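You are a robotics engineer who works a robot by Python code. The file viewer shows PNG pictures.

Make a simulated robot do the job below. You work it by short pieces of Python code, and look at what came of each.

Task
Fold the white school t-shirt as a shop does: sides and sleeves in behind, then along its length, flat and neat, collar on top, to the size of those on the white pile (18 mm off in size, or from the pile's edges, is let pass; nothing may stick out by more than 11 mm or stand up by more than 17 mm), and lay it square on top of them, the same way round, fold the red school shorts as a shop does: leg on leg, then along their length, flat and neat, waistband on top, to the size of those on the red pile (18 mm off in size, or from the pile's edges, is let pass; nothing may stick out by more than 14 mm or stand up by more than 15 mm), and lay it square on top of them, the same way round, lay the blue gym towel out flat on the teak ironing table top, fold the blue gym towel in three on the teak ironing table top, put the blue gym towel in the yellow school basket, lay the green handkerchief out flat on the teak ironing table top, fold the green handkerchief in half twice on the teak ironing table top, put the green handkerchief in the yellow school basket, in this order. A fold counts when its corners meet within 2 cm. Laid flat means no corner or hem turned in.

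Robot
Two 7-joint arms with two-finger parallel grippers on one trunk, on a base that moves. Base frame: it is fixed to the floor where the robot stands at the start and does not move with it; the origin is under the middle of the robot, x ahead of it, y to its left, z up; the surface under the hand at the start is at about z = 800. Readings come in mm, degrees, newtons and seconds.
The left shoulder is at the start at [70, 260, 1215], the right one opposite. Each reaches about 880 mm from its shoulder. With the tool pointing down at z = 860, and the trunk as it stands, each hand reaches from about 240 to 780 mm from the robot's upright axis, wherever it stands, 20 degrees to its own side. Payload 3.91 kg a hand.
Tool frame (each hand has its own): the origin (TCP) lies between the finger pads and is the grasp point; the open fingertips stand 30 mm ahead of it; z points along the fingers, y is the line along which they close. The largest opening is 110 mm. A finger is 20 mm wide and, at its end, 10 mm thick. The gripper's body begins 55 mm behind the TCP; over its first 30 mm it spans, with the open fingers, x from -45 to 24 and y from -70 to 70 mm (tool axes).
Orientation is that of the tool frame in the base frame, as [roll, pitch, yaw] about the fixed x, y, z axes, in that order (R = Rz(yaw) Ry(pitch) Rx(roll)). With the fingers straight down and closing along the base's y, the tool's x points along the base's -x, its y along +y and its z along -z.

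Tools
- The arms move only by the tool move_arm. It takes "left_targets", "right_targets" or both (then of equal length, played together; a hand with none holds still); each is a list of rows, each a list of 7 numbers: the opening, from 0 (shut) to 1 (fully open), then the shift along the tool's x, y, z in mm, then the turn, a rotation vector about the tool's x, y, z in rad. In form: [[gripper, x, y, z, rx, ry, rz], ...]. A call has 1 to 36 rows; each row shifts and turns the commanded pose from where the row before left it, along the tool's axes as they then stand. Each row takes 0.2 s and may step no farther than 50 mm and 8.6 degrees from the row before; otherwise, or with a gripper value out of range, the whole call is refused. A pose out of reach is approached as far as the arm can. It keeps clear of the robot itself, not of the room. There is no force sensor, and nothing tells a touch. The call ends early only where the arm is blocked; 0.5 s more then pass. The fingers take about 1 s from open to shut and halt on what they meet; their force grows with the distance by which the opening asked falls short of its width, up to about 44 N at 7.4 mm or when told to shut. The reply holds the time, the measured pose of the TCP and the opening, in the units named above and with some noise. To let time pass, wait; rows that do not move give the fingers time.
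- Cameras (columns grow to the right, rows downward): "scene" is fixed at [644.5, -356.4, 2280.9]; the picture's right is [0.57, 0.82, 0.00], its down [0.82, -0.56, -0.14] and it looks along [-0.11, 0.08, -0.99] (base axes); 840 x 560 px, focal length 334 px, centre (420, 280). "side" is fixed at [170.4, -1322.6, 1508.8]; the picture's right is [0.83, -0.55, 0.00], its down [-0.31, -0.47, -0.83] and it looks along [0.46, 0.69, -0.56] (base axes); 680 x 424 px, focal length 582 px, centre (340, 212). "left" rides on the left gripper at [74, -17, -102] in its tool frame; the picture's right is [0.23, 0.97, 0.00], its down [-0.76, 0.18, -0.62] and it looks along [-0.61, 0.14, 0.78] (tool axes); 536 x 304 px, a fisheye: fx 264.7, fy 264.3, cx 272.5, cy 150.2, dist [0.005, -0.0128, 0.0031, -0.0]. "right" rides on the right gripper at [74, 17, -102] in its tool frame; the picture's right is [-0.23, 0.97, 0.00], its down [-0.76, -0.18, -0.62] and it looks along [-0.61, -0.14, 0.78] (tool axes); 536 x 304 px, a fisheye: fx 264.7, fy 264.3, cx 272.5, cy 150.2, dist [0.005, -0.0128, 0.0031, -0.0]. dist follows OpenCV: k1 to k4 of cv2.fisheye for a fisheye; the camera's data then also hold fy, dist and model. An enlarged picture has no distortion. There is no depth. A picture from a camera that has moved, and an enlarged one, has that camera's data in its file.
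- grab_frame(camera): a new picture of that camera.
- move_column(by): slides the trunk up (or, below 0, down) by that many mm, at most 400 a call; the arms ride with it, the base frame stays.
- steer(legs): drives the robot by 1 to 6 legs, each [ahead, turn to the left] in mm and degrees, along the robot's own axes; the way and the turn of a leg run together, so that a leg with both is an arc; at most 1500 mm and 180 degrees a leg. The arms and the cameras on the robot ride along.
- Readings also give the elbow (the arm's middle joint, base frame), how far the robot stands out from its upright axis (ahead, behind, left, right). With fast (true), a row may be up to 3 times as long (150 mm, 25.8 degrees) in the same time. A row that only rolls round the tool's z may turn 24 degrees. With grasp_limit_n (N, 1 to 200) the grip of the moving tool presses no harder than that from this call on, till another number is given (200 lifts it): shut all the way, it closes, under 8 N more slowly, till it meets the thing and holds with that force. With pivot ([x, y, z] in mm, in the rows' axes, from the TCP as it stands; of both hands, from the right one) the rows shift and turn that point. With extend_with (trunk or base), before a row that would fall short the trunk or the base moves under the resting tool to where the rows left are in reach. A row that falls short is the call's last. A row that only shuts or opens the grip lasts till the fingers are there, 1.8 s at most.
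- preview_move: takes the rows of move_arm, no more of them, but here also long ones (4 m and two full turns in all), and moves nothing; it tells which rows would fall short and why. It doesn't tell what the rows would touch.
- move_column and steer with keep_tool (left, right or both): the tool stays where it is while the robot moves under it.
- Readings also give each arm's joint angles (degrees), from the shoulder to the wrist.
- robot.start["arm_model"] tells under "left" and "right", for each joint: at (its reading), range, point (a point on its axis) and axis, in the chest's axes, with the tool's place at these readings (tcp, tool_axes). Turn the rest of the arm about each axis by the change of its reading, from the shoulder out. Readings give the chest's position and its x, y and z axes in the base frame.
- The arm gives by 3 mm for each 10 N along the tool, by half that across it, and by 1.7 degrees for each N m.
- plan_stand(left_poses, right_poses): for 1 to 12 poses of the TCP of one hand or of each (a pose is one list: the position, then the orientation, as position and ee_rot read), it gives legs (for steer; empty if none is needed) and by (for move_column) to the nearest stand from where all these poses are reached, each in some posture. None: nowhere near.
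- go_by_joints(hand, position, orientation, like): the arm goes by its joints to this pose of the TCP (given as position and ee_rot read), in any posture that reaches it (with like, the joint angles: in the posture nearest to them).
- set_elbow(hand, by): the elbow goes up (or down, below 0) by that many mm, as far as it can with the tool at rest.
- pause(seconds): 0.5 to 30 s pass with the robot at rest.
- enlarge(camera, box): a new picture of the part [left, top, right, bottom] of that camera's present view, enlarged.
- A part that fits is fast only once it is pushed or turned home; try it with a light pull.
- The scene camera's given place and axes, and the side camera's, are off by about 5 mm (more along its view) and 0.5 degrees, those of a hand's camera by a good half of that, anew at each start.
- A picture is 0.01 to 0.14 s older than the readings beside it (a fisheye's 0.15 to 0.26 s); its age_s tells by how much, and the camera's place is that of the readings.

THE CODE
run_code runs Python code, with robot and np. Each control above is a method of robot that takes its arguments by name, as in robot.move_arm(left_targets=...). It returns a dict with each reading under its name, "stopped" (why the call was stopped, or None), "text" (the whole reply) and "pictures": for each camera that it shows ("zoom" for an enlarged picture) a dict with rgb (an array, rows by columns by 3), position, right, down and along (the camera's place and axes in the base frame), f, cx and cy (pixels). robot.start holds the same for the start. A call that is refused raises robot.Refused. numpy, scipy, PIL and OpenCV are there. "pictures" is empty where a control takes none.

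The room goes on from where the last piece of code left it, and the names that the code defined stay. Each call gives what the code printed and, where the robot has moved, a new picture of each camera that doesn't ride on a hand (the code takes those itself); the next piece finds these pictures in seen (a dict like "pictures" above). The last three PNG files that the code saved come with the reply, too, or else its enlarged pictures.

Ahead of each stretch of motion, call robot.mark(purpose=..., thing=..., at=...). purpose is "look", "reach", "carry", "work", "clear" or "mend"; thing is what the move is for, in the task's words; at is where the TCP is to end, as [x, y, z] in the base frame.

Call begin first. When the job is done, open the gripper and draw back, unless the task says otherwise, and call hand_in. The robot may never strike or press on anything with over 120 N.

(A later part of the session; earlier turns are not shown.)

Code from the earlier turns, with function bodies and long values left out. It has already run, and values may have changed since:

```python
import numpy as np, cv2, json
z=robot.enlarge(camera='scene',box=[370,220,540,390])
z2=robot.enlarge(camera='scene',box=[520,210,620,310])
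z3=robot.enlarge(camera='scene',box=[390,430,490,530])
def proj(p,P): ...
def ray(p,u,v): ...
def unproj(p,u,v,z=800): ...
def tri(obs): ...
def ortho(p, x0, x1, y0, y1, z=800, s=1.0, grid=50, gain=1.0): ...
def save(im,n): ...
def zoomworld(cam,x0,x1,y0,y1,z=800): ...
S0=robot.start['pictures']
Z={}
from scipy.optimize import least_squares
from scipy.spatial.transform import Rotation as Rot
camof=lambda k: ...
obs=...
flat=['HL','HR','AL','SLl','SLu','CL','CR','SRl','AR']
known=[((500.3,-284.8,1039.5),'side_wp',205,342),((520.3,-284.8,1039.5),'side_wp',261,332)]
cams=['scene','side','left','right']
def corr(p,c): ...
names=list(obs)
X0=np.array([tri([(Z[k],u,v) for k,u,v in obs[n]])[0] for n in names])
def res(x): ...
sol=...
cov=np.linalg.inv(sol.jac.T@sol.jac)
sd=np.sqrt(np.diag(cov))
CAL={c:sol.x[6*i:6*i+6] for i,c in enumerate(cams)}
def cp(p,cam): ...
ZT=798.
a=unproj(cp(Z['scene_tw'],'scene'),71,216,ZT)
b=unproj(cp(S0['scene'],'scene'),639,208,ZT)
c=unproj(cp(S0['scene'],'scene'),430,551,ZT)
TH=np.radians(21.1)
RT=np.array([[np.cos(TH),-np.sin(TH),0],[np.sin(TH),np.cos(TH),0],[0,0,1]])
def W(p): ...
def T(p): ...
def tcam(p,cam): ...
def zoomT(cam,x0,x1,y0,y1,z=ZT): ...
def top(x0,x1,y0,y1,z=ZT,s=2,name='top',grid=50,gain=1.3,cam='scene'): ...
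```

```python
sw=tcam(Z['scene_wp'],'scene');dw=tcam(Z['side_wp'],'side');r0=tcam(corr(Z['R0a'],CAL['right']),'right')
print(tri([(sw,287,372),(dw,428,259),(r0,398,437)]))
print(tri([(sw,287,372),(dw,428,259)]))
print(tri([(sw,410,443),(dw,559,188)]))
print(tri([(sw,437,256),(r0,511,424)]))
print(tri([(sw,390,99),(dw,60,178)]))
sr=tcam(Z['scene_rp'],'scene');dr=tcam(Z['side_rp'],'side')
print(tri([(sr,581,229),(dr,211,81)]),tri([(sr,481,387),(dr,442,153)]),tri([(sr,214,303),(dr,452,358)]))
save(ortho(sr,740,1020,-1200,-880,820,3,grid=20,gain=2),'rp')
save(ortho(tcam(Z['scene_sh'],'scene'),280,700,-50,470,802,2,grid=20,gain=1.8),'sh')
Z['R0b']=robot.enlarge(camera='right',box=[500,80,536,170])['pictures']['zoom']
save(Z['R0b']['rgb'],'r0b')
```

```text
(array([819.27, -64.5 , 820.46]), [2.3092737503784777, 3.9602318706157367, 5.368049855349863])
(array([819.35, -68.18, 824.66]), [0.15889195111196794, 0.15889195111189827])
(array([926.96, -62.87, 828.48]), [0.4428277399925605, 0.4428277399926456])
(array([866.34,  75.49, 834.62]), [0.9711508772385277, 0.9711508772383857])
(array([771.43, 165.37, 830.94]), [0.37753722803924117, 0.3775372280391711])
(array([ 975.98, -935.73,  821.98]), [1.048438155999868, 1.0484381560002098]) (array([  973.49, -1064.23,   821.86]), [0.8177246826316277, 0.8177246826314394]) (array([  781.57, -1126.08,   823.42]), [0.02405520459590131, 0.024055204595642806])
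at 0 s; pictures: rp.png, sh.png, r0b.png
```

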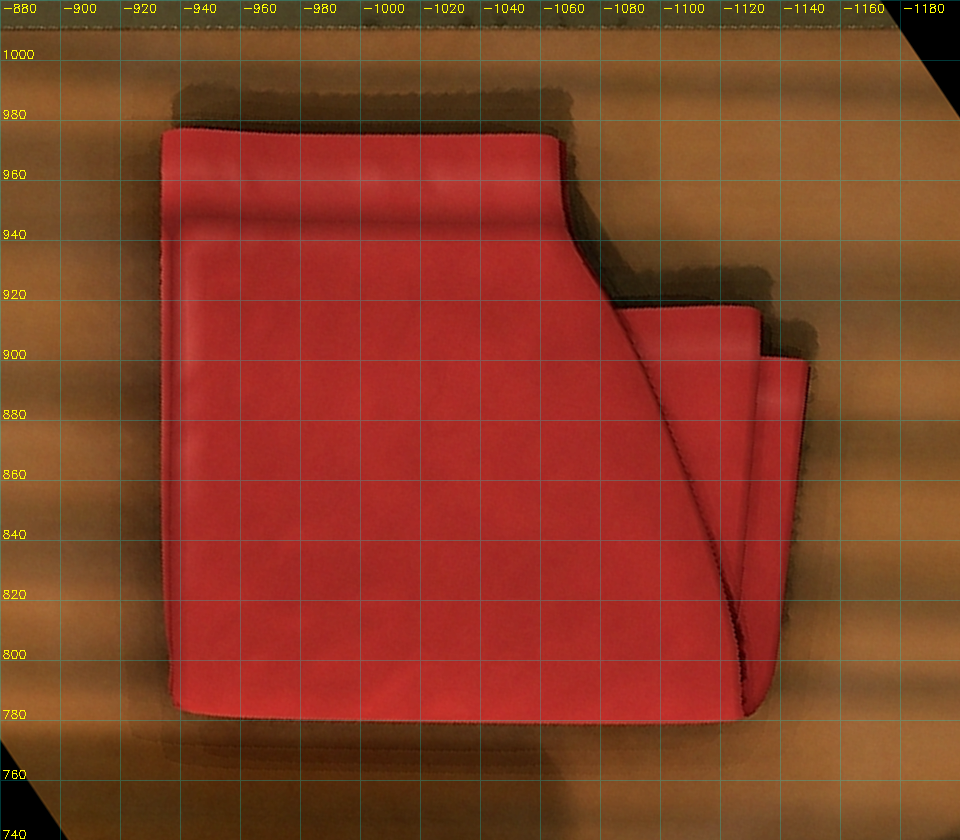

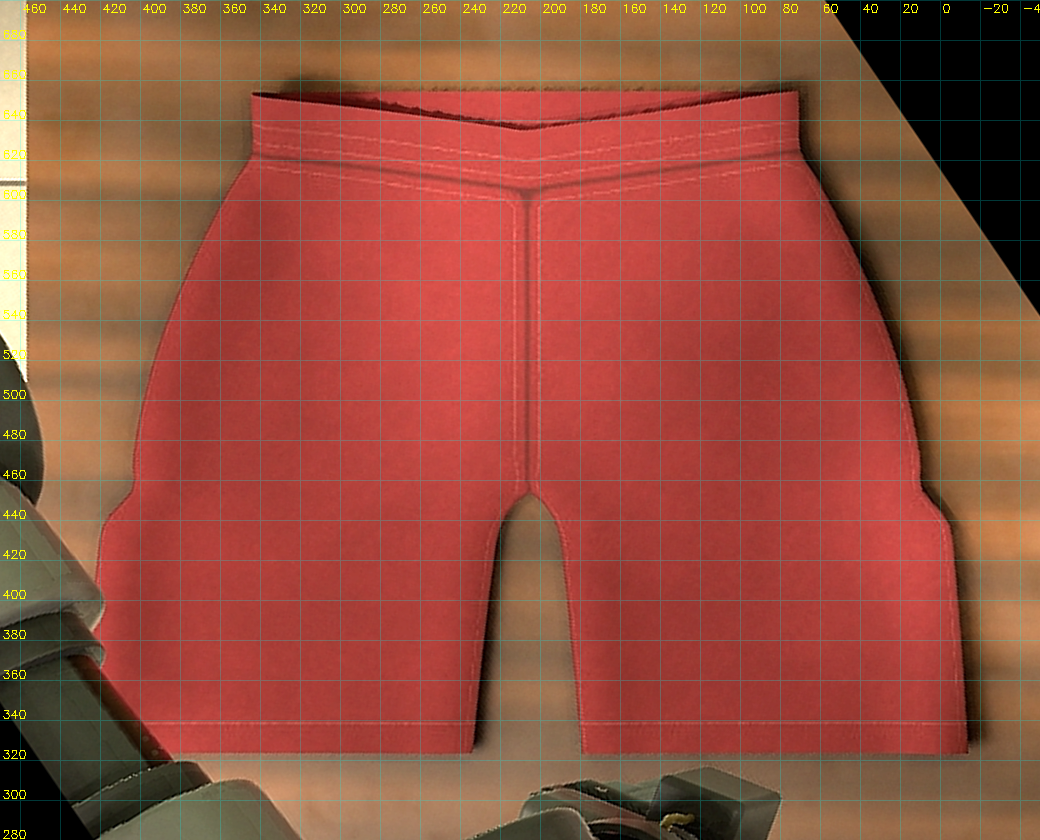

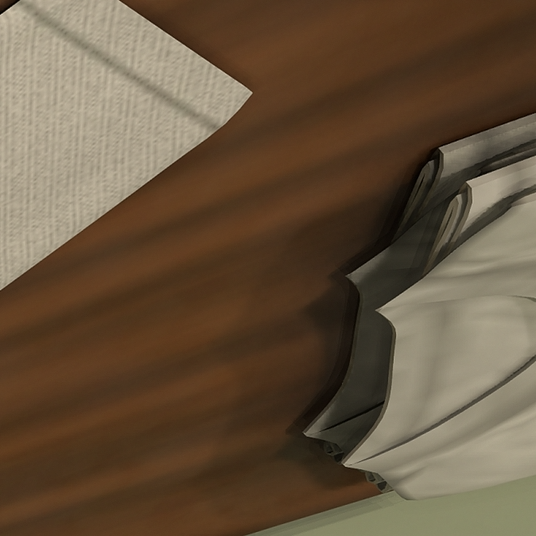

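```python
AM=robot.start['arm_model']
def rotm(ax,a):
    x,y,z=ax;c=np.cos(a);s=np.sin(a);C=1-c
    return np.array([[c+x*x*C,x*y*C-z*s,x*z*C+y*s],[y*x*C+z*s,c+y*y*C,y*z*C-x*s],[z*x*C-y*s,z*y*C+x*s,c+z*z*C]])
MOD={h:dict(at=np.radians(m['at']),rng=np.radians(m['range']),pt=np.array(m['point']),ax=np.array(m['axis'])/np.linalg.norm(m['axis'],axis=1)[:,None],tcp=np.array(m['tcp']),R=np.array(m['tool_axes']).T) for h,m in AM.items()}
def fk(h,q):
    m=MOD[h];R=np.eye(3);t=np.zeros(3);pts=[];axs=[]
    for i in range(7):
        p=R@m['pt'][i]+t;a=R@m['ax'][i];pts.append(p);axs.append(a)
        Ri=rotm(a,q[i]-m['at'][i]);R=Ri@R;t=Ri@(t-p)+p
    return R@m['tcp']+t,R@m['R'],np.array(pts),np.array(axs)
def ik(h,P,R,q0,it=60):
    q=np.array(q0,float);rng=MOD[h]['rng']
    for k in range(it):
        p,Rc,pts,axs=fk(h,q)
        e=np.r_[(P-p)/300,Rot.from_matrix(R@Rc.T).as_rotvec()]
        if np.linalg.norm(e)<1e-3: return q,True
        J=np.vstack([np.cross(axs,p-pts).T/300,axs.T])
        free=np.ones(7,bool)
        for _ in range(3):
            Jf=J*free
            dq=Jf.T@np.linalg.solve(Jf@Jf.T+1e-3*np.eye(6),e)
            bad=((q<=rng[:,0]+1e-6)&(dq<0))|((q>=rng[:,1]-1e-6)&(dq>0))
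            if not bad.any():break
            free&=~bad
        n=np.abs(dq).max()
        if n>.4:dq*=.4/n
        q=np.clip(q+dq,rng[:,0],rng[:,1])
    return q,False
for h in MOD:
    p,R,pts,axs=fk(h,np.zeros(7));print(h,p,R,pts,axs,sep='\n')
def Rtool(yaw=0,lean=0,ldir=0):
    # fingers down, closing along y turned by yaw; fingertips swung by `lean` toward heading ldir
    R=Rot.from_euler('z',yaw,degrees=True).as_matrix()@np.diag([-1.,1,-1])
    d=np.radians(ldir);return rotm([np.sin(d),-np.cos(d),0],np.radians(lean))@R
print(Rtool(0,30,0)[:,2],Rtool(0,30,90)[:,2])
top(-900,1200,-1700,1200,z=0,s=.45,grid=100,name='floor')
save(robot.enlarge(camera='scene',box=[280,30,600,310])['pictures']['zoom']['rgb'],'rob')
```

```text
left
[  69.78  260.4  -877.95]
[[-1. -0.  0.]
 [-0.  1. -0.]
 [-0. -0. -1.]]
[[  69.8   188.      0.1 ]
 [  69.72  260.3     0.14]
 [  69.73  260.34 -113.42]
 [ 100.82  260.43 -378.3 ]
 [  69.85  260.46 -610.37]
 [  69.9   260.45 -687.95]
 [  69.85  260.39 -742.95]]
[[ 0. -1.  0.]
 [ 1.  0.  0.]
 [-0. -0.  1.]
 [ 0. -1. -0.]
 [ 1.  0.  0.]
 [ 0. -1. -0.]
 [-0.  0.  1.]]
right
[  69.94 -260.12 -877.89]
[[-1.  0.  0.]
 [ 0.  1. -0.]
 [-0. -0. -1.]]
[[  69.8  -187.6     0.1 ]
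 [  69.79 -260.      0.11]
 [  69.8  -259.95 -113.4 ]
 [ 100.82 -260.04 -378.27]
 [  69.9  -260.06 -610.34]
 [  69.9  -260.11 -687.89]
 [  69.92 -260.11 -742.89]]
[[ 0. -1.  0.]
 [-1. -0. -0.]
 [ 0. -0. -1.]
 [-0. -1.  0.]
 [-1.  0. -0.]
 [-0. -1.  0.]
 [ 0. -0. -1.]]
[ 0.5   0.   -0.87] [ 0.    0.5  -0.87]
at 0 s; pictures: floor.png, rob.png
```

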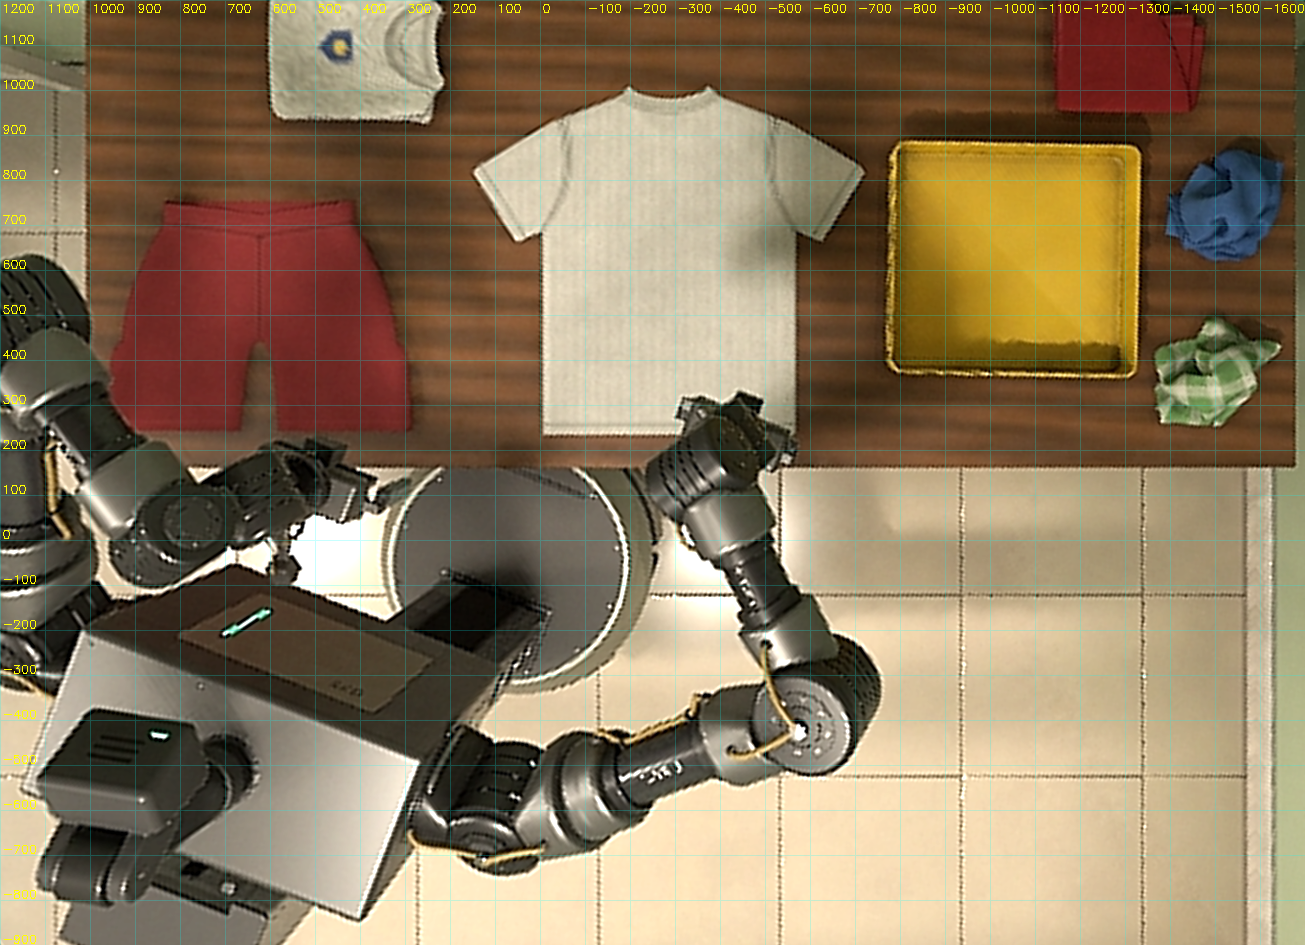

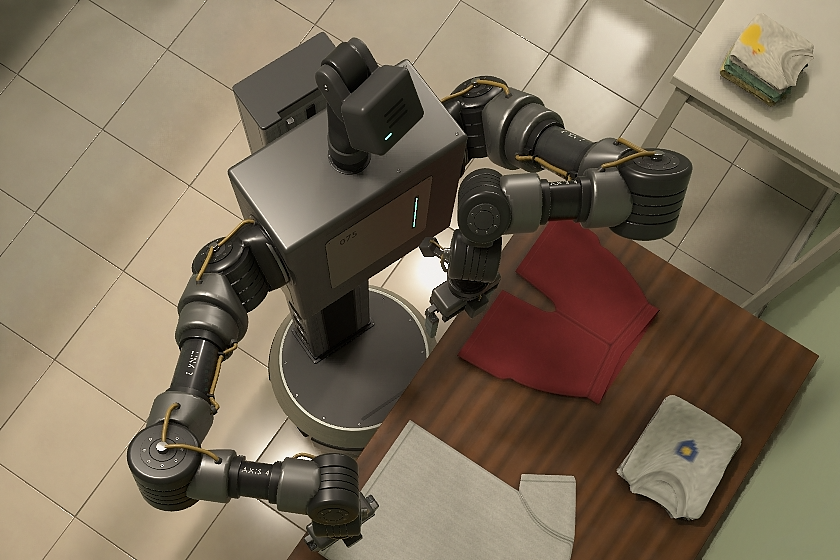

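```python
pr=cp(robot.enlarge(camera='scene',box=[280,30,600,310])['pictures']['zoom'],'scene')
for zz in (1300,1330,1360,1390): print(zz,unproj(pr,465,133,zz),unproj(pr,286,248,zz),unproj(pr,229,169,zz))
for zz in (950,1000,1050): print('bot',zz,unproj(pr,305,320,zz),unproj(Z['L0b'],354,128,zz))
print('col',unproj(pr,314,362,250),unproj(pr,375,325,250),unproj(Z['L0b'],10,150,250),unproj(Z['L0b'],95,183,250))
print('white table',T(unproj(pr,672,76,780)),T(unproj(cp(S0['scene'],'scene'),682,140,780)))
print('leg',T(unproj(Z['L0b'],150,313,0)),T(unproj(Z['L0a'],133,176,0)))
```

```text
1300 [ 125.9   175.54 1300.  ] [ 126.62 -169.49 1300.  ] [ -36.03 -170.07 1300.  ]
1330 [ 141.76  159.33 1330.  ] [ 142.46 -175.15 1330.  ] [ -15.21 -175.72 1330.  ]
1360 [ 157.63  143.12 1360.  ] [ 158.31 -180.81 1360.  ] [   5.61 -181.36 1360.  ]
1390 [ 173.5  126.9 1390. ] [ 174.15 -186.48 1390.  ] [  26.43 -187.01 1390.  ]
bot 950 [  97.52 -159.34  950.  ] [ 88.42 228.97 950.  ]
bot 1000 [ 118.08 -166.68 1000.  ] [ 114.12  195.75 1000.  ]
bot 1050 [ 138.63 -174.01 1050.  ] [ 139.81  162.53 1050.  ]
col [ -58.68 -110.62  250.  ] [-49.93 117.49 250.  ] [ -50.72 -111.01  250.  ] [-51.56 115.11 250.  ]
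white table [365.99 900.49 780.  ] [1026.66  886.98  780.  ]
leg [304.92 404.23   0.  ] [  322.84 -1226.73     0.  ]
at 0 s; pictures: 019_zoom.png
```

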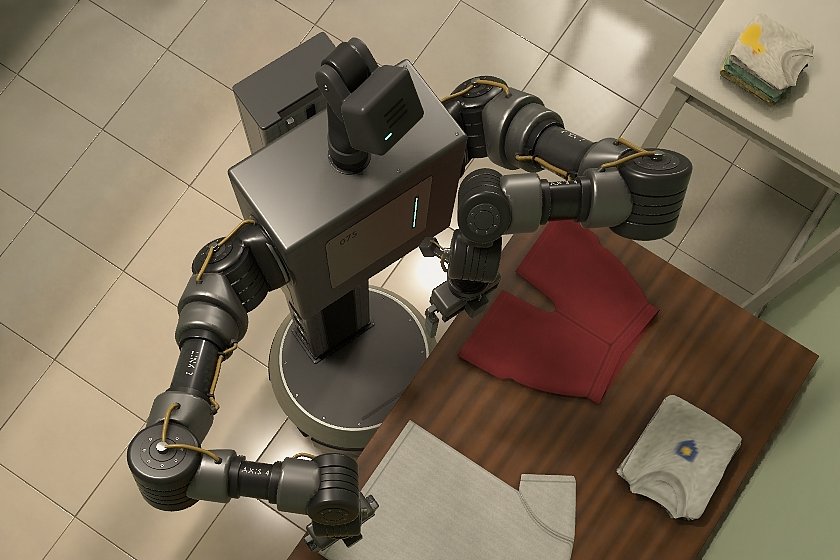

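```python
def Rz(a): return rotm([0,0,1],np.radians(a))
def Rt(yaw=0,lx=0,ly=0):
    # fingers down; jaws close along y turned by yaw. lx: fingertips swung toward the yawed +x (about the closing line); ly: toward yawed +y
    return Rz(yaw)@rotm([1,0,0],np.radians(ly))@rotm([0,-1,0],np.radians(lx))@np.diag([-1.,1,-1])
print(Rt(0,20,30)[:,2])
def segd(a,b,c,d):
    t=np.linspace(0,1,9)[:,None];A=a+(b-a)*t;B=c+(d-c)*t
    return np.linalg.norm(A[:,None]-B[None],axis=2).min()
def caps(h,q):
    p,R,pts,ax=fk(h,q);s=-1 if h=='left' else 1
    cam=p+R@np.array([80,17*s,-108])
    return [(pts[2],pts[3],60),(pts[3],pts[4],55),(pts[4],pts[5],58),(pts[5],p-R[:,2]*100,48),(p-R[:,2]*75+R[:,1]*45-R[:,0]*10,p-R[:,2]*75-R[:,1]*45-R[:,0]*10,38),(cam,cam,28),(p-R[:,2]*55,p+R[:,2]*20,16)]
def boxd(a,b,lo,hi):
    A=a+(b-a)*np.linspace(0,1,9)[:,None]
    return np.linalg.norm(np.maximum(np.maximum(lo-A,A-hi),0),axis=1).min()
def selfclear(h,q,zc):
    C=caps(h,q)
    d=min(boxd(a,b,np.array([-35,-173,-185]),np.array([128,173,90]))-r for a,b,r in C[1:])
    d2=min(min(a[2],b[2])+zc-r-800 for a,b,r in C[:4])
    return d,d2
def pairclear(ql,qr):
    return min(segd(a,b,c,d)-r-s for a,b,r in caps('left',ql) for c,d,s in caps('right',qr))
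rs=np.random.RandomState(0)
def tochest(st,P,R):
    M=Rz(-st[2]);return M@(np.array(P,float)-[st[0],st[1],st[3]]),M@R
def sols(h,st,P,R,n=14):
    p,r=tochest(st,P,R);out=[];rng=MOD[h]['rng']
    if np.linalg.norm(p-r[:,2]*190-MOD[h]['pt'][1])>692: return out
    for i in range(n):
        q0=MOD[h]['at'] if i==0 else rng[:,0]+(rng[:,1]-rng[:,0])*rs.uniform(.15,.85,7)
        q,ok=ik(h,p,r,q0,40)
        if ok: out.append(q)
    return out
def show(h,st,P,R,n=14):
    S=sols(h,st,P,R,n);o=[]
    for q in S:
        e=fk(h,q)[2][3];o.append((round(e[2]),np.degrees(q).round().astype(int).tolist(),np.round(selfclear(h,q,st[3])).tolist(),e.round().tolist()))
    print(h,P,len(S))
    for a in sorted(o)[::max(1,len(o)//4)]: print('   ',a[1:])
st=(90,-383,0,1215)
show('left',st,(685,-120,828),Rt(0,20,0))
show('left',st,(685,-465,835),Rt(0,20,30))
show('right',st,(335,-215,828),Rt(0,0,0))
show('right',st,(335,-374,835),Rt(0,0,30))
show('left',st,(785,-305,835),Rt(90,0,-25))
show('left',st,(335,-305,850),Rt(90,0,-35))
```

```text
[ 0.34  0.47 -0.81]
left (685, -120, 828) 9
    ([24, -3, 9, 96, -21, -100, 12], [150.0, 21.0], [250.0, 245.0, -334.0])
    ([24, 4, -11, 96, 28, -101, -17], [167.0, 23.0], [253.0, 283.0, -332.0])
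    ([26, -6, 17, 95, -42, -101, 25], [147.0, 29.0], [261.0, 229.0, -326.0])
    ([34, -12, 36, 87, -84, -108, 50], [151.0, 60.0], [300.0, 197.0, -295.0])
    ([101, 24, -143, 96, -34, -13, 159], [314.0, 74.0], [423.0, 394.0, 41.0])
left (685, -465, 835) 0
right (335, -215, 828) 0
right (335, -374, 835) 7
    ([-6, 1, -53, 135, 41, -111, 17], [23.0, -24.0], [51.0, -241.0, -379.0])
    ([-7, 0, -51, 135, 38, -112, 16], [23.0, -23.0], [43.0, -234.0, -378.0])
    ([-24, -23, -24, 135, -1, -112, 14], [21.0, 31.0], [-46.0, -101.0, -324.0])
    ([-24, -23, -24, 135, -1, -112, 14], [21.0, 31.0], [-46.0, -101.0, -324.0])
    ([-24, -23, -24, 135, -1, -112, 14], [21.0, 31.0], [-46.0, -101.0, -324.0])
    ([53, 12, -87, 135, -81, -43, -161], [63.0, 74.0], [370.0, -311.0, -226.0])
    ([93, -7, -143, 135, -10, -45, -166], [63.0, 74.0], [444.0, -197.0, -5.0])
left (785, -305, 835) 11
    ([41, -7, -23, 66, 3, -83, 112], [168.0, 78.0], [335.0, 201.0, -265.0])
    ([43, -4, -23, 64, -27, -82, 140], [182.0, 78.0], [350.0, 222.0, -253.0])
    ([44, -22, -8, 55, 59, -69, 49], [157.0, 78.0], [336.0, 112.0, -227.0])
    ([45, -23, -7, 55, 60, -68, 47], [157.0, 78.0], [336.0, 110.0, -225.0])
    ([60, 3, -49, 53, -64, -59, -167], [237.0, 78.0], [408.0, 259.0, -173.0])
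    ([83, 3, -110, 57, -55, -15, -125], [271.0, 78.0], [445.0, 249.0, -54.0])
left (335, -305, 850) 0
at 0 s; pictures: none, as the robot has not moved
```

```python
import time
def follow(h,st,q,poses):
    Q=[]
    for P,R in poses:
        p,r=tochest(st,P,R);q,ok=ik(h,p,r,q,30)
        if not ok: return None
        Q.append(q)
    return Q
def bestpath(h,st,poses,n=8,up=None):
    best=[]
    for P,R in poses:
        p,r=tochest(st,P,R)
        if np.linalg.norm(p-r[:,2]*190-MOD[h]['pt'][1])>685: return []
    for q in sols(h,st,*poses[0],n):
        Q=follow(h,st,q,poses)
        if Q is None: continue
        c=np.min([selfclear(h,q,st[3]) for q in Q],0)
        if c.min()>15: best.append((Q,c))
    return best
def arc(u,v0,v1,lx,lyend,n=5,yaw=0):
    o=[]
    for t in np.linspace(0,1,n):
        o.append(((u,(v0+v1)/2+(v0-v1)/2*np.cos(np.pi*t),828+abs(v0-v1)/2*np.sin(np.pi*t)*.85+8*t),Rt(yaw,lx,lyend*t)))
    return o
t0=time.time()
# right side fold (travel +v): left hand far, right hand near
far=arc(680,-645,-315,15,-35);near=arc(338,-555,-405,0,-35)
for hd in(-15,-25,-35):
  for u0 in(0,40,80):
    row=[]
    for v0 in(-100,-170,-240,-310):
        st=(u0,v0,hd,1215)
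        A=bestpath('left',st,far,5);B=bestpath('right',st,near,6) if A else []
        pc=max([min(pairclear(a,b) for a,b in zip(Qa,Qb)) for Qa,_ in A for Qb,_ in B],default=None)
        row.append((len(A),len(B),pc and round(pc)))
    print(hd,u0,row)
print(time.time()-t0)
```

```text
-15 0 [(0, 0, None), (0, 0, None), (0, 0, None), (0, 0, None)]
-15 40 [(0, 0, None), (0, 0, None), (0, 0, None), (0, 0, None)]
-15 80 [(0, 0, None), (0, 0, None), (0, 0, None), (0, 0, None)]
-25 0 [(0, 0, None), (0, 0, None), (0, 0, None), (0, 0, None)]
-25 40 [(0, 0, None), (0, 0, None), (0, 0, None), (0, 0, None)]
-25 80 [(0, 0, None), (0, 0, None), (0, 0, None), (0, 0, None)]
-35 0 [(0, 0, None), (0, 0, None), (0, 0, None), (0, 0, None)]
-35 40 [(0, 0, None), (0, 0, None), (0, 0, None), (0, 0, None)]
-35 80 [(0, 0, None), (0, 0, None), (0, 0, None), (0, 0, None)]
0.22927093505859375
at 0 s; pictures: none, as the robot has not moved
```

```python
def arc(u,v0,v1,lx,ly0,ly1,n=4,yaw=0):
    o=[]
    for t in np.linspace(0,1,n):
        o.append(((u,(v0+v1)/2+(v0-v1)/2*np.cos(np.pi*t),828+abs(v0-v1)/2*np.sin(np.pi*t)*.85+8*t),Rt(yaw,lx,ly0+(ly1-ly0)*t)))
    return o
def quick(h,st,poses):
    for P,R in poses:
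        p,r=tochest(st,P,R);w=p-r[:,2]*190
        d=np.linalg.norm(w-MOD[h]['pt'][1])
        if d>680 or d<290 or w[0]<190: return False
    return True
t0=time.time()
# left side fold (travel -v)
far=arc(680,-122,-452,20,0,30);near=arc(338,-212,-362,0,0,30)
for hf,hn in(('left','right'),('right','left')):
 for hd in range(-45,61,15):
  row=[]
  for u0 in(0,50,100,150):
    for v0 in range(-750,50,60):
        st=(u0,v0,hd,1200)
        if not(quick(hf,st,far) and quick(hn,st,near)):continue
        A=bestpath(hf,st,far,4);B=bestpath(hn,st,near,5) if A else []
        pc=max([min((pairclear(a,b) if hf=='left' else pairclear(b,a)) for a,b in zip(Qa,Qb)) for Qa,_ in A for Qb,_ in B],default=None)
        row.append((u0,v0,len(A),len(B),pc and round(pc)))
  print(hf,hd,row)
print(time.time()-t0)
```

```text
left -45 [(0, -270, 0, 0, None), (0, -210, 1, 0, None), (50, -210, 0, 0, None), (50, -150, 0, 0, None), (100, -150, 0, 0, None), (150, -90, 0, 0, None)]
left -30 [(0, -390, 0, 0, None), (0, -330, 0, 0, None), (0, -270, 0, 0, None), (50, -330, 0, 0, None), (50, -270, 0, 0, None), (50, -210, 0, 0, None), (100, -210, 0, 0, None), (150, -150, 0, 0, None)]
left -15 [(0, -450, 2, 0, None), (0, -390, 0, 0, None), (50, -510, 0, 0, None), (50, -450, 0, 0, None), (50, -390, 0, 0, None), (50, -330, 0, 0, None), (100, -330, 0, 0, None), (100, -270, 0, 0, None)]
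left 0 [(0, -510, 1, 0, None), (50, -510, 1, 0, None), (50, -450, 0, 0, None), (50, -390, 0, 0, None), (100, -570, 0, 0, None), (100, -510, 0, 0, None), (100, -450, 0, 0, None), (100, -390, 0, 0, None)]
left 15 [(50, -570, 2, 0, None), (50, -510, 0, 0, None), (100, -570, 0, 0, None), (100, -510, 0, 0, None), (100, -450, 0, 0, None), (150, -630, 0, 0, None), (150, -570, 0, 0, None), (150, -510, 0, 0, None)]
left 30 [(100, -630, 1, 0, None), (100, -570, 0, 0, None), (150, -630, 0, 0, None), (150, -570, 2, 0, None)]
left 45 [(150, -570, 0, 0, None)]
left 60 []
right -45 [(150, -90, 0, 0, None)]
right -30 [(100, -150, 0, 0, None), (100, -90, 0, 0, None), (100, -30, 0, 0, None), (150, -150, 0, 0, None), (150, -90, 0, 0, None), (150, -30, 1, 0, None)]
right -15 [(50, -150, 0, 0, None), (50, -90, 1, 0, None), (100, -210, 0, 0, None), (100, -150, 0, 0, None), (100, -90, 2, 0, None), (150, -150, 1, 0, None), (150, -90, 2, 0, None)]
right 0 [(0, -210, 2, 0, None), (0, -150, 2, 0, None), (50, -270, 0, 0, None), (50, -210, 3, 0, None), (50, -150, 2, 0, None), (100, -270, 0, 0, None), (100, -210, 2, 0, None), (100, -150, 2, 0, None), (100, -90, 2, 0, None)]
right 15 [(0, -270, 3, 0, None), (0, -210, 1, 0, None), (50, -330, 0, 0, None), (50, -270, 0, 0, None), (50, -210, 0, 0, None), (50, -150, 1, 0, None), (100, -390, 0, 0, None), (100, -330, 0, 0, None)]
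right 30 [(0, -390, 1, 0, None), (0, -330, 0, 0, None), (0, -270, 0, 0, None), (50, -450, 0, 0, None), (50, -390, 0, 0, None), (100, -450, 0, 0, None)]
right 45 [(0, -510, 0, 0, None), (0, -450, 0, 0, None), (0, -390, 0, 0, None), (50, -510, 0, 0, None), (50, -450, 0, 0, None), (100, -570, 0, 0, None), (100, -510, 0, 0, None), (150, -570, 0, 0, None)]
right 60 [(0, -570, 0, 0, None), (0, -510, 0, 0, None), (50, -570, 1, 0, None), (100, -630, 0, 0, None), (100, -570, 0, 0, None), (150, -630, 0, 0, None), (150, -570, 0, 0, None)]
8.750011682510376
at 0 s; pictures: none, as the robot has not moved
```

```python
# sample-based workspace: wrist joints solved for a given tool axis
def wsmap(zdir,zc=1215,ztcp=828,N=60000,h='left'):
    pass
def ik5(h,P,zd,q0,it=40):
    q=np.array(q0,float);rng=MOD[h]['rng'].copy()
    for k in range(it):
        p,Rc,pts,axs=fk(h,q)
        e=np.r_[(P-p)/300,np.cross(Rc[:,2],zd)]
        if np.linalg.norm(e)<2e-3 and Rc[:,2]@zd>0: return q,True
        Pz=np.eye(3)-np.outer(Rc[:,2],Rc[:,2])
        J=np.vstack([np.cross(axs,p-pts).T/300,Pz@axs.T])
        free=np.ones(7,bool)
        for _ in range(3):
            Jf=J*free
            dq=Jf.T@np.linalg.solve(Jf@Jf.T+1e-3*np.eye(6),e)
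            bad=((q<=rng[:,0]+1e-6)&(dq<0))|((q>=rng[:,1]-1e-6)&(dq>0))
            if not bad.any():break
            free&=~bad
        n=np.abs(dq).max()
        if n>.4:dq*=.4/n
        q=np.clip(q+dq,rng[:,0],rng[:,1])
    return q,False
seeds={'U':[np.radians([100,10,-125,100,-50,0,0]),np.radians([70,10,-100,110,-60,-30,0])],'D':[np.radians([10,0,-30,110,20,-90,0]),np.radians([20,0,20,100,-30,-100,0])]}
def wmap(zd,zc=1215,z=828):
    print('dir',np.round(zd,2),'trunk',zc); ys=range(500,-351,-50)
    print('    ',' '.join('%4d'%y for y in ys))
    for x in range(850,199,-50):
        row=[]
        for y in ys:
            P=np.array([x,y,z-zc]);s=''
            if np.linalg.norm(P-zd*190-MOD['left']['pt'][1])<690:
                for k,ss in seeds.items():
                    for q0 in ss:
                        q,ok=ik5('left',P,zd,q0)
                        if ok and min(selfclear('left',q,zc))>10: s+=k;break
            row.append('%4s'%(s or '.'))
        print('%4d'%x,' '.join(row))
wmap(np.array([0,0,-1.]));wmap(Rt(0,25,0)[:,2]);wmap(Rt(0,0,30)[:,2]);wmap(Rt(0,0,-30)[:,2])
```

```text
dir [ 0.  0. -1.] trunk 1215
      500  450  400  350  300  250  200  150  100   50    0  -50 -100 -150 -200 -250 -300 -350
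 850    .    .    .    .    .    .    .    .    .    .    .    .    .    .    .    .    .    .
 800    .    .    .    .    .    .    .    .    .    .    .    .    .    .    .    .    .    .
 750    .    .    .    .    .    .    .    .    .    .    .    .    .    .    .    .    .    .
 700    .    D    D    D   UD   UD    D    D    D    .    .    .    .    .    .    .    .    .
 650   UD   UD   UD   UD   UD   UD   UD   UD   UD   UD    D    .    .    .    .    .    .    .
 600   UD   UD   UD   UD   UD   UD   UD   UD   UD   UD   UD    D    .    .    .    .    .    .
 550   UD    U    U    U    U    U    U    U    U    U   UD   UD    .    .    .    .    .    .
 500    U    U    U    U    U    U    U    U    U    U    U   UD   UD    .    .    .    .    .
 450    U    U    U    U    U    U    U    U    U    U    U    U    U    .    .    .    .    .
 400    U    U    U    U    U    U    U    U    U    U    U    U    U    .    .    .    .    .
 350    U    U    U    U    U    U    U    U    U    U    U    U    U    .    .    .    .    .
 300    U    U    U    U    U    U    U    U    U    U    U    U    U    .    .    .    .    .
 250    U    U    U    .    .    .    .    U    U    U    U    U    .    .    .    .    .    .
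 200    U    U    .    .    .    .    .    .    U    U    U    .    .    .    .    .    .    .
dir [ 0.42  0.   -0.91] trunk 1215
      500  450  400  350  300  250  200  150  100   50    0  -50 -100 -150 -200 -250 -300 -350
 850    .    .    .    .    .    .    .    .    .    .    .    .    .    .    .    .    .    .
 800    .    .    .    .    D    D    D    .    .    .    .    .    .    .    .    .    .    .
 750   UD   UD   UD   UD   UD   UD   UD   UD   UD   UD   UD    .    .    .    .    .    .    .
 700   UD   UD   UD   UD   UD   UD   UD   UD   UD   UD   UD   UD    .    .    .    .    .    .
 650   UD   UD   UD   UD   UD   UD   UD   UD   UD   UD   UD   UD   UD    .    .    .    .    .
 600   UD   UD   UD   UD   UD   UD   UD   UD   UD   UD   UD   UD   UD   UD    .    .    .    .
 550   UD   UD   UD    U    U    U    U    U   UD   UD   UD   UD   UD   UD    .    .    .    .
 500   UD   UD    U    U    U    U    U    U    U   UD   UD   UD   UD   UD    .    .    .    .
 450   UD   UD    U    U    U    U    U    U    U   UD   UD   UD   UD    D    D    .    .    .
 400   UD    U    U    U    U    U    U    U    U    U   UD   UD   UD    D    D    .    .    .
 350    U    U    U    U    U   UD   UD   UD    U    U    U    D    D    D    D    .    .    .
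 300    U    U    U    .    .    .    .    D    .    .    .    .    .    D    D    .    .    .
 250    U    U    .    .    .    .    .    .    .    .    .    .    .    .    .    .    .    .
 200    U    U    .    .    .    .    .    .    .    .    .    .    .    .    .    .    .    .
dir [ 0.    0.5  -0.87] trunk 1215
      500  450  400  350  300  250  200  150  100   50    0  -50 -100 -150 -200 -250 -300 -350
 850    .    .    .    .    .    .    .    .    .    .    .    .    .    .    .    .    .    .
 800    .    .    .    .    .    .    .    .    .    .    .    .    .    .    .    .    .    .
 750    .    .    .    .    .    .    .    .    .    .    .    .    .    .    .    .    .    .
 700    D    D    D    D    D    D    D    .    .    .    .    .    .    .    .    .    .    .
 650   UD   UD   UD   UD   UD   UD    D    D    D    .    .    .    .    .    .    .    .    .
 600   UD   UD   UD   UD    U    U    U    U    .    D    D    .    .    .    .    .    .    .
 550   UD   UD    U    U    U    U    U    U    U    .    .    .    .    .    .    .    .    .
 500   UD    U    U    U    U    U    U    U    U    U    .    .    .    .    .    .    .    .
 450    U    U    U    U    U    U    U    U    U    U    .    .    .    .    .    .    .    .
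 400    U    U    U    U    U    U    U    U    U    U    .    .    .    .    .    .    .    .
 350    U    U    U    U    U    U    U    U    U    U    .    .    .    .    .    .    .    .
 300    U    U    U    U    U    U    U    U    U    U    .    .    .    .    .    .    .    .
 250   UD    D    .    .    U    U    U    U    U    .    .    .    .    .    .    .    .    .
 200    D    .    .    .    .    .    U    U    .    .    .    .    .    .    .    .    .    .
dir [ 0.   -0.5  -0.87] trunk 1215
      500  450  400  350  300  250  200  150  100   50    0  -50 -100 -150 -200 -250 -300 -350
 850    .    .    .    .    .    .    .    .    .    .    .    .    .    .    .    .    .    .
 800    .    .    .    .    .    .    .    .    .    .    .    .    .    .    .    .    .    .
 750    .    .    .    .    .    .    .    .    .    .    .    .    .    .    .    .    .    .
 700    .    .    .    .   UD   UD   UD   UD   UD   UD   UD    .    .    .    .    .    .    .
 650    .   UD   UD   UD   UD   UD   UD   UD   UD   UD   UD   UD   UD    .    .    .    .    .
 600   UD    U    U    U    U    U    U   UD   UD   UD    U    U    U   UD    .    .    .    .
 550    U    U    U    U    U    U    U    U    U   UD   UD    U    U    U   UD    .    .    .
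 500    U    U    U    U    U    U    U    U    U    U   UD   UD    U    U   UD   UD    .    .
 450    U    U    U    U    U    U    U    U    U    U   UD   UD   UD    U    U   UD    .    .
 400    U    U    U    U    U    U    U    U    U    U    U   UD   UD    U    U   UD    .    .
 350    U    U    U    U    U    U    U    U    U    U    U   UD   UD   UD    U    U    .    .
 300    U    U    U    U    U    U    U    U    U    U   UD   UD   UD   UD    U    U    .    .
 250    U    U    U    U    U    U    U    U    U    U   UD   UD   UD   UD   UD    U    .    .
 200    U    U    U    U    U    .    .    .    .    U    U    U   UD   UD   UD   UD    .    .
at 0 s; pictures: none, as the robot has not moved
```

```python
def mir(q): return q*np.array([1,1,1,1,1,1,1])
seedU=[np.radians([100,10,-125,100,-50,0,0]),np.radians([70,10,-100,110,-60,-30,0]),np.radians([105,0,-140,70,-20,20,0])]
def pathU(h,st,poses):
    out=[]
    for q in seedU:
        Q=[]
        for P,R in poses:
            p,r=tochest(st,P,R);q,ok=ik5(h,p,r[:,2],q)
            if not ok: break
            # set J7
            Rc=fk(h,q)[1];a=np.arctan2(Rc[:,1]@r[:,0],Rc[:,0]@r[:,0]);q=q.copy()
            sg=np.sign(fk(h,q)[3][6]@Rc[:,2]);q[6]=(q[6]+sg*a+np.pi)%(2*np.pi)-np.pi
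            if min(selfclear(h,q,st[3]))<8:break
            Q.append(q)
        else: out.append(Q)
    return out
def search(far,near,hds,us,vs,zc=1215,assign=(('left','right'),('right','left'))):
  for hf,hn in assign:
   for hd in hds:
    row=[]
    for u0 in us:
      for v0 in vs:
        st=(u0,v0,hd,zc)
        if not(quick(hf,st,far) and quick(hn,st,near)):continue
        A=pathU(hf,st,far);B=pathU(hn,st,near) if A else []
        pc=max([min((pairclear(a,b) if hf=='left' else pairclear(b,a)) for a,b in zip(Qa,Qb)) for Qa in A for Qb in B],default=None)
        if pc is not None: row.append((u0,v0,round(pc)))
    if row: print(hf,hd,row)
for lyf,lyn in((0,0),(10,20)):
    print('lean',lyf,lyn)
    search(arc(680,-122,-452,20,0,lyf,3),arc(338,-212,-362,0,0,lyn,3),range(-50,51,10),(0,40,80,120),range(-650,0,40))
```

```text
lean 0 0
left -50 [(40, -50, 78), (80, -50, 121), (120, -50, 137), (120, -10, 99)]
left -40 [(40, -90, 41), (80, -90, 94), (120, -90, 119), (120, -50, 67)]
left -30 [(40, -170, 64), (80, -130, 54), (120, -130, 95), (120, -90, 93)]
left -20 [(80, -210, 74), (80, -170, 62), (120, -170, 81)]
left -10 [(40, -250, 32), (80, -250, 47)]
left 0 [(40, -330, 13)]
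right 10 [(80, -330, 49)]
right 20 [(80, -410, 66), (80, -370, 65), (120, -410, 82)]
right 30 [(40, -410, 59), (80, -410, 104), (120, -490, 95), (120, -450, 87)]
right 40 [(80, -490, 82), (120, -490, 118)]
right 50 [(40, -530, 82), (80, -530, 123), (120, -570, 91), (120, -530, 143)]
lean 10 20
left -50 [(120, -50, 106)]
left -30 [(120, -130, 133)]
left -20 [(80, -210, 106), (120, -170, 113)]
at 0 s; pictures: none, as the robot has not moved
```

```python
sc=tcam(S0['scene'],'scene');sd_=tcam(S0['side'],'side')
pb=robot.enlarge(camera='scene',box=[335,340,455,465])['pictures']['zoom'];pb=tcam(pb,'scene')
pb2=tcam(robot.enlarge(camera='side',box=[300,140,540,310])['pictures']['zoom'],'side')
for a,b in(((390,346),(310,209)),((449,388),(393,151)),((402,459),(531,198)),((341,414),(462,279))): print(tri([(sc,*a),(sd_,*b)]))
p=cp(Z['side_wp'],'side')
def onx(p,u,v,x): d=ray(p,u,v);return p['position']+d*(x-p['position'][0])/d[0]
def ony(p,u,v,y): d=ray(p,u,v);return p['position']+d*(y-p['position'][1])/d[1]
tcp=np.array([510.3,-339.8,1069.5])
for uv in((258,220),(128,125),(250,158),(122,60),(275,140),(270,60)): print(uv,onx(p,*uv,510.3-22)-tcp)
for uv in((258,220),(397,188),(385,125),(407,120),(400,20)): print(uv,ony(p,*uv,-339.8-50)-tcp)
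save(ortho(pb,350,780,-1080,-600,885,2,grid=20),'basket')
save(pb2['rgb'],'b2')
```

```text
(array([ 422.79, -699.28,  866.61]), [0.1158624179660913, 0.11586241796592762])
(array([ 721.34, -704.72,  865.96]), [2.8603815702141793, 2.8603815702139856])
(array([  716.11, -1036.48,   866.  ]), [0.9379103543781724, 0.9379103543780509])
(array([  412.74, -1033.  ,   862.35]), [1.3972865445394944, 1.3972865445395515])
(258, 220) [-22.   -54.55  54.66]
(128, 125) [-22.    60.69  48.53]
(250, 158) [-22.   -55.41  74.55]
(122, 60) [-22.    55.61  71.91]
(275, 140) [-22.   -79.73  87.86]
(270, 60) [-22.   -84.93 113.37]
(258, 220) [-20.46 -50.    52.78]
(397, 188) [ 25.25 -50.    53.27]
(385, 125) [ 23.79 -50.    73.88]
(407, 120) [ 31.1 -50.   74. ]
(400, 20) [ 32.55 -50.   105.11]
at 0 s; pictures: basket.png, b2.png
```

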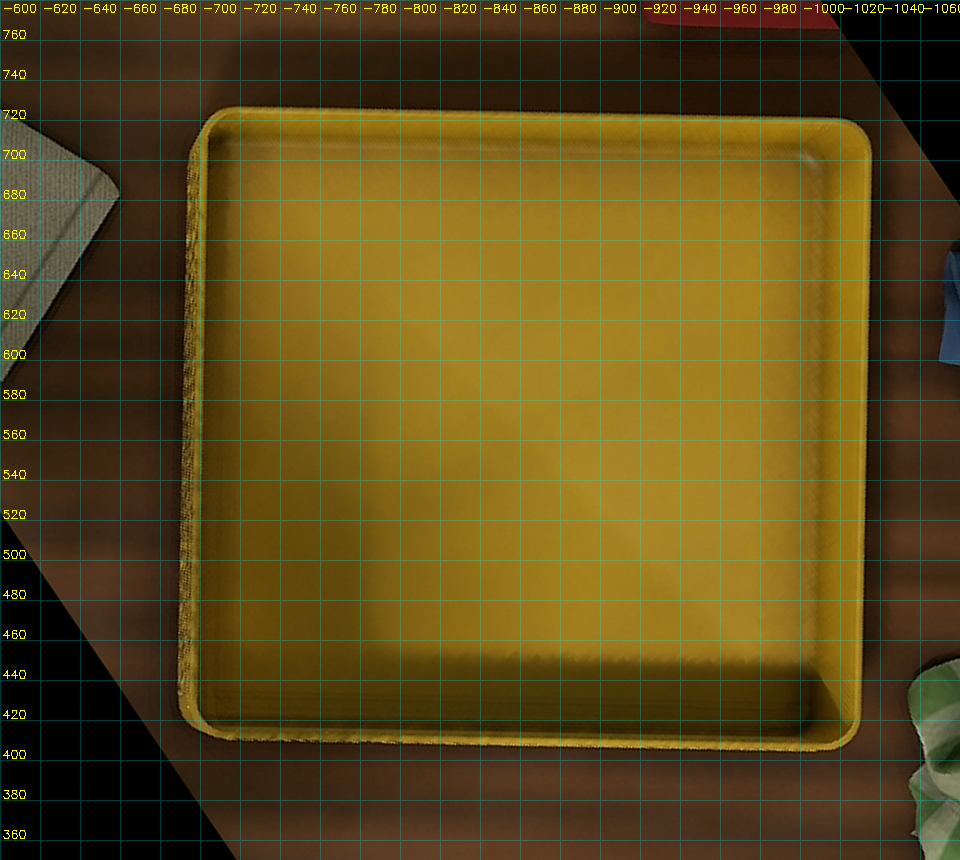

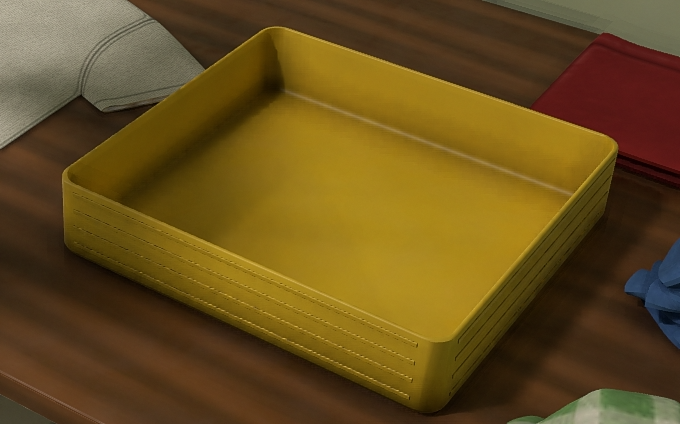

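```python
from scipy.spatial.transform import Slerp
ODO={'A':RT.T.copy(),'b':np.zeros(3)}   # table = A@odo+b
def o2t(P): return ODO['A']@np.asarray(P,float)+ODO['b']
def t2o(P): return ODO['A'].T@(np.asarray(P,float)-ODO['b'])
def eul(e): return Rot.from_euler('xyz',e,degrees=True).as_matrix()
LAST={'r':robot.start};CMD={};GRIP={'left':1.,'right':1.}
def read(n=6):
    rs_=[robot.grab_frame(camera='side') for i in range(n)];LAST['r']=rs_[-1];o={}
    for h in('left','right'):
        o[h]=(np.mean([r[h+'_position'] for r in rs_],0),Rot.from_matrix([eul(r[h+'_ee_rot']) for r in rs_]).mean().as_matrix(),np.mean([r[h+'_finger_gap'] for r in rs_]))
    o['base']=np.mean([r['robot x, y, heading'] for r in rs_],0);o['chest']=np.mean([r['chest position'] for r in rs_],0)
    return o
def sync(hs=('left','right')):
    o=read()
    for h in hs: CMD[h]=(o[h][0],o[h][1])
    return o
def cur(h): return o2t(CMD[h][0]),ODO['A']@CMD[h][1]
def stand():
    o=read(4);c=o2t(o['chest']);ax=ODO['A']@np.array(LAST['r']['chest axes'][0]);return (c[0],c[1],np.degrees(np.arctan2(ax[1],ax[0])),c[2])
def status(n=4):
    o=read(n);r=LAST['r']
    for h in('left','right'):
        P=o2t(o[h][0]);R=ODO['A']@o[h][1]
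        print(h,'tcp',P.round(1),'err',(ODO['A']@(o[h][0]-CMD[h][0])).round(1),'rerr %.1f'%np.degrees(Rot.from_matrix(o[h][1]@CMD[h][1].T).magnitude()),'gap %.1f'%o[h][2],'q',np.round(r[h+'_joint angles']).astype(int),'elb',o2t(r[h+'_elbow']).round())
    print('t',r['t'],'stand',np.round(stand(),1))
    return o
def tip(P,R): return np.asarray(P,float)-R[:,2]*30      # TCP for a fingertip midpoint
def curtip(h):
    P,R=cur(h);return P+R[:,2]*30
def mkrows(paths,step=40,astep=7.5):
    # paths: {hand:[(tcp,R,grip[,minrows]),...]} in the table frame, equal numbers of keys
    hs=list(paths);n=len(paths[hs[0]]);c={h:cur(h)+(GRIP[h],) for h in hs};rows={h:[] for h in hs};poses={h:[] for h in hs}
    for i in range(n):
        m=1
        for h in hs:
            k=paths[h][i];m=max(m,int(np.ceil(np.linalg.norm(np.array(k[0])-c[h][0])/step-1e-6)),int(np.ceil(np.degrees(Rot.from_matrix(c[h][1].T@k[1]).magnitude())/astep-1e-6)),k[3] if len(k)>3 else 1)
        for h in hs:
            k=paths[h][i];P0,R0,g0=c[h];P1=np.array(k[0],float);rv=Rot.from_matrix(R0.T@k[1]).as_rotvec();g1=g0 if k[2] is None else k[2];Pp,Rp=P0,R0
            for j in range(1,m+1):
                P=P0+(P1-P0)*j/m;R=R0@Rot.from_rotvec(rv*j/m).as_matrix();g=g0+(g1-g0)*j/m
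                rows[h].append([float(np.clip(g,0,1))]+[float(a) for a in Rp.T@(P-Pp)]+[float(a) for a in rv/m]);poses[h].append((P,R,g));Pp,Rp=P,R
            c[h]=(P1,k[1],g1)
    return rows,poses
def preview(paths,**kw):
    rows,poses=mkrows(paths,**kw);n=len(next(iter(rows.values())))
    if n>36: rows,poses=mkrows({h:[k[:3] for k in p] for h,p in paths.items()},step=500,astep=60)
    r=robot.preview_move(**{h+'_targets':v for h,v in rows.items()});print(n,'rows;',r['text'][:900]);return r
def go(paths,step=40,astep=7.5,**kw):
    rows,poses=mkrows(paths,step,astep);n=len(next(iter(rows.values())))
    for a in range(0,n,36):
        r=robot.move_arm(**{h+'_targets':v[a:a+36] for h,v in rows.items()},**kw);LAST['r']=r
        for h in rows:
            P,R,g=poses[h][min(n,a+36)-1];CMD[h]=(t2o(P),ODO['A'].T@R);GRIP[h]=g
        if r['stopped']:
            print('STOPPED',r['stopped']);print(r['text'][:600]);sync(list(rows));raise RuntimeError('stopped')
        e=max(np.linalg.norm(np.array(r[h+'_position'])-CMD[h][0]) for h in rows)
        if e>12: print('LARGE ERROR',e,r['text'][:700]);sync(list(rows));raise RuntimeError('short')
    return r
def mark(purpose,thing,at): robot.mark(purpose=purpose,thing=thing,at=[float(round(a)) for a in t2o(at)])
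def endof(st,legs):
    x,y,h=st[0],st[1],np.radians(st[2])
    for d,a in legs:
        a=np.radians(a);ch=d*np.sinc(a/2/np.pi);x+=ch*np.cos(h+a/2);y+=ch*np.sin(h+a/2);h+=a
    return np.array([x,y,np.degrees(h)])
def legs_to(st,goal,d1=0,d3=0,back=False):
    b=np.degrees(np.arctan2(goal[1]-st[1],goal[0]-st[0]));L=np.hypot(goal[0]-st[0],goal[1]-st[1])
    if back: b=(b+360)%360-180;L=-L
    f=lambda x:endof(st,[[d1,x[0]],[x[1],0],[d3,goal[2]-st[2]-x[0]]])[:2]-np.array(goal[:2])
    x=least_squares(f,[b-st[2],L]).x
    return [[float(d1),round(float(x[0]),1)],[round(float(x[1]),1),0.],[float(d3),round(float(goal[2]-st[2]-x[0]),1)]]
sync();status()
for st in((80,-370,-20,1215),(100,-383,-22,1215),(100,-383,-22,1180),(110,-360,-25,1200),(90,-360,-22,1170)):
  for lx in(0,10,15):
    far=arc(668,-634,-322,lx,0,-25,5,180);far=[(P,Rz(0)@Rt(0,lx,-25*i/4)@Rz(180)) for i,(P,R) in enumerate(far)]
    near=[(P,Rt(0,0,-12*i/4)@Rz(180)) for i,(P,R) in enumerate(arc(335,-552,-405,0,0,0,5))]
    A=pathU('left',st,far);B=pathU('right',st,near)
    print(st,lx,len(A),len(B),max([min(pairclear(a,b) for a,b in zip(Qa,Qb)) for Qa in A for Qb in B],default=None),[np.degrees(Q[i]).round().astype(int).tolist() for Q in A[:1]+B[:1] for i in(0,-1)])
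```

```text
Traceback (most recent call last):
  File "code17", line 72, in <module>
    sync();status()
    ~~~~^^
  File "code17", line 15, in sync
    o=read()
  File "code17", line 11, in read
    o[h]=(np.mean([r[h+'_position'] for r in rs_],0),Rot.from_matrix([eul(r[h+'_ee_rot']) for r in rs_]).mean().as_matrix(),np.mean([r[h+'_finger_gap'] for r in rs_]))
                   ~^^^^^^^^^^^^^^^
KeyError: 'left_position'
at 0 s; pictures: none, as the robot has not moved
```

```python
r=robot.grab_frame(camera='left');print({k:v for k,v in r.items() if k!='pictures'})
for i in range(3): print(robot.grab_frame(camera='left')['pictures']['left']['position'])
r=robot.preview_move(left_targets=[[1,0,0,10,0,0,0]]);print({k:v for k,v in r.items() if k!='pictures'})
```

```text
{'stopped': None, 'text': 'taken', 'taken': ''}
[ 238.7   34.7 1242.4]
[ 238.7   34.7 1242.4]
[ 238.7   34.7 1242.4]
{'stopped': None, 'text': 'every row is in reach', 'every row is in reach': ''}
at 0 s; pictures: scene, side
```

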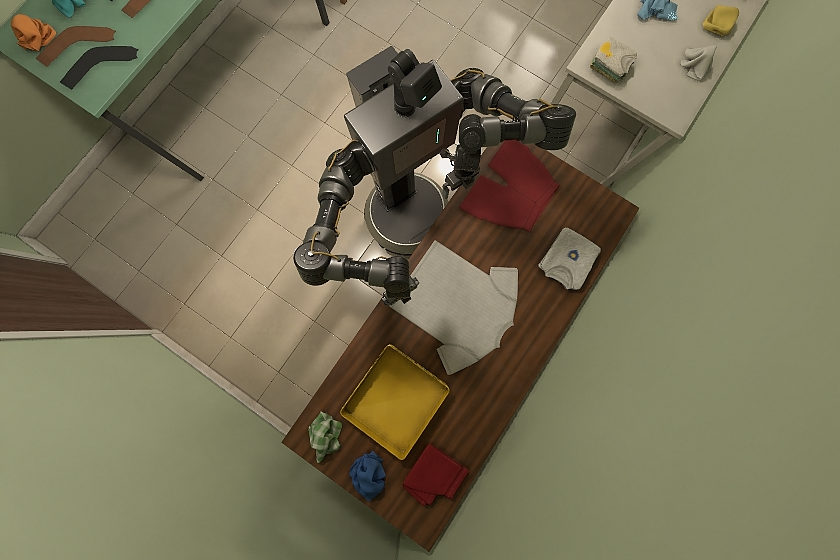

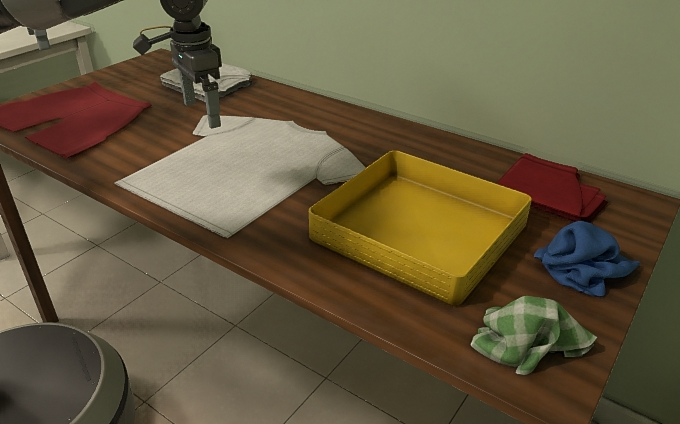

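```python
LAST['r']=robot.start
def read(n=0):
    r=LAST['r'];o={h:(np.array(r[h+'_position'],float),eul(r[h+'_ee_rot']),r[h+'_finger_gap']) for h in('left','right')}
    o['base']=np.array(r['robot x, y, heading']);o['chest']=np.array(r['chest position']);return o
sync();status()
def Rf(lx=0,ly=0,yaw=0): return Rt(yaw,lx,ly)@Rz(180)   # camera on the far side
for st in((80,-370,-20,1215),(100,-383,-22,1215),(100,-383,-22,1180),(110,-360,-25,1200),(90,-360,-22,1170)):
  for lx in(0,10,15):
    far=[(P,Rf(lx,-25*i/4)) for i,(P,R) in enumerate(arc(668,-634,-322,lx,0,-25,5))]
    near=[(P,Rf(0,-12*i/4)) for i,(P,R) in enumerate(arc(335,-552,-405,0,0,0,5))]
    A=pathU('left',st,far);B=pathU('right',st,near)
    print(st,lx,len(A),len(B),max([min(pairclear(a,b) for a,b in zip(Qa,Qb)) for Qa in A for Qb in B],default=None),[np.degrees(Q[i]).round().astype(int).tolist() for Q in A[:1]+B[:1] for i in(0,-1)])
```

```text
left tcp [ 310.7  -65.2 1139.1] err [0. 0. 0.] rerr 0.0 gap 109.8 q [ 118    8  -74  133  -84   33 -139] elb [ 474.  117. 1398.]
right tcp [ 353.8 -500.7 1069.5] err [0. 0. 0.] rerr 0.0 gap 110.0 q [ 119   44 -112  104  -84   20  148] elb [ 128. -585. 1348.]
t 0.0 stand [  -0.6   -0.1  -21.1 1215.5]
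(80, -370, -20, 1215) 0 0 0 None []
(80, -370, -20, 1215) 10 0 0 None []
(80, -370, -20, 1215) 15 1 0 None [[73, -23, -64, 11, -64, -45, -52], [63, 49, -81, 108, -53, -26, -23]]
(100, -383, -22, 1215) 0 3 0 None [[85, -22, -137, 30, -59, 35, -4], [81, 52, -106, 105, -45, -4, -19]]
(100, -383, -22, 1215) 10 3 0 None [[88, -19, -132, 46, -58, 16, 4], [90, 50, -124, 113, -31, -17, -14]]
(100, -383, -22, 1215) 15 3 0 None [[89, -18, -132, 51, -58, 9, 8], [91, 50, -127, 115, -27, -24, -13]]
(100, -383, -22, 1180) 0 3 0 None [[90, -20, -133, 38, -60, 33, -2], [90, 52, -113, 109, -44, -1, -14]]
(100, -383, -22, 1180) 10 3 0 None [[93, -17, -130, 51, -59, 17, 6], [95, 51, -124, 116, -35, -15, -10]]
(100, -383, -22, 1180) 15 3 0 None [[94, -17, -130, 55, -59, 11, 10], [96, 51, -126, 119, -32, -23, -9]]
(110, -360, -25, 1200) 0 3 0 None [[88, -19, -134, 36, -59, 33, 0], [87, 53, -114, 111, -41, -6, -13]]
(110, -360, -25, 1200) 10 3 0 None [[91, -17, -131, 49, -59, 16, 8], [93, 51, -125, 117, -32, -20, -9]]
(110, -360, -25, 1200) 15 3 0 None [[91, -18, -131, 53, -59, 10, 12], [94, 51, -128, 120, -30, -28, -8]]
(90, -360, -22, 1170) 0 0 0 None []
(90, -360, -22, 1170) 10 0 0 None []
(90, -360, -22, 1170) 15 2 0 None [[92, -22, -132, 43, -60, 17, 5], [96, 48, -123, 117, -35, -22, -6]]
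at 0 s; pictures: none, as the robot has not moved
```

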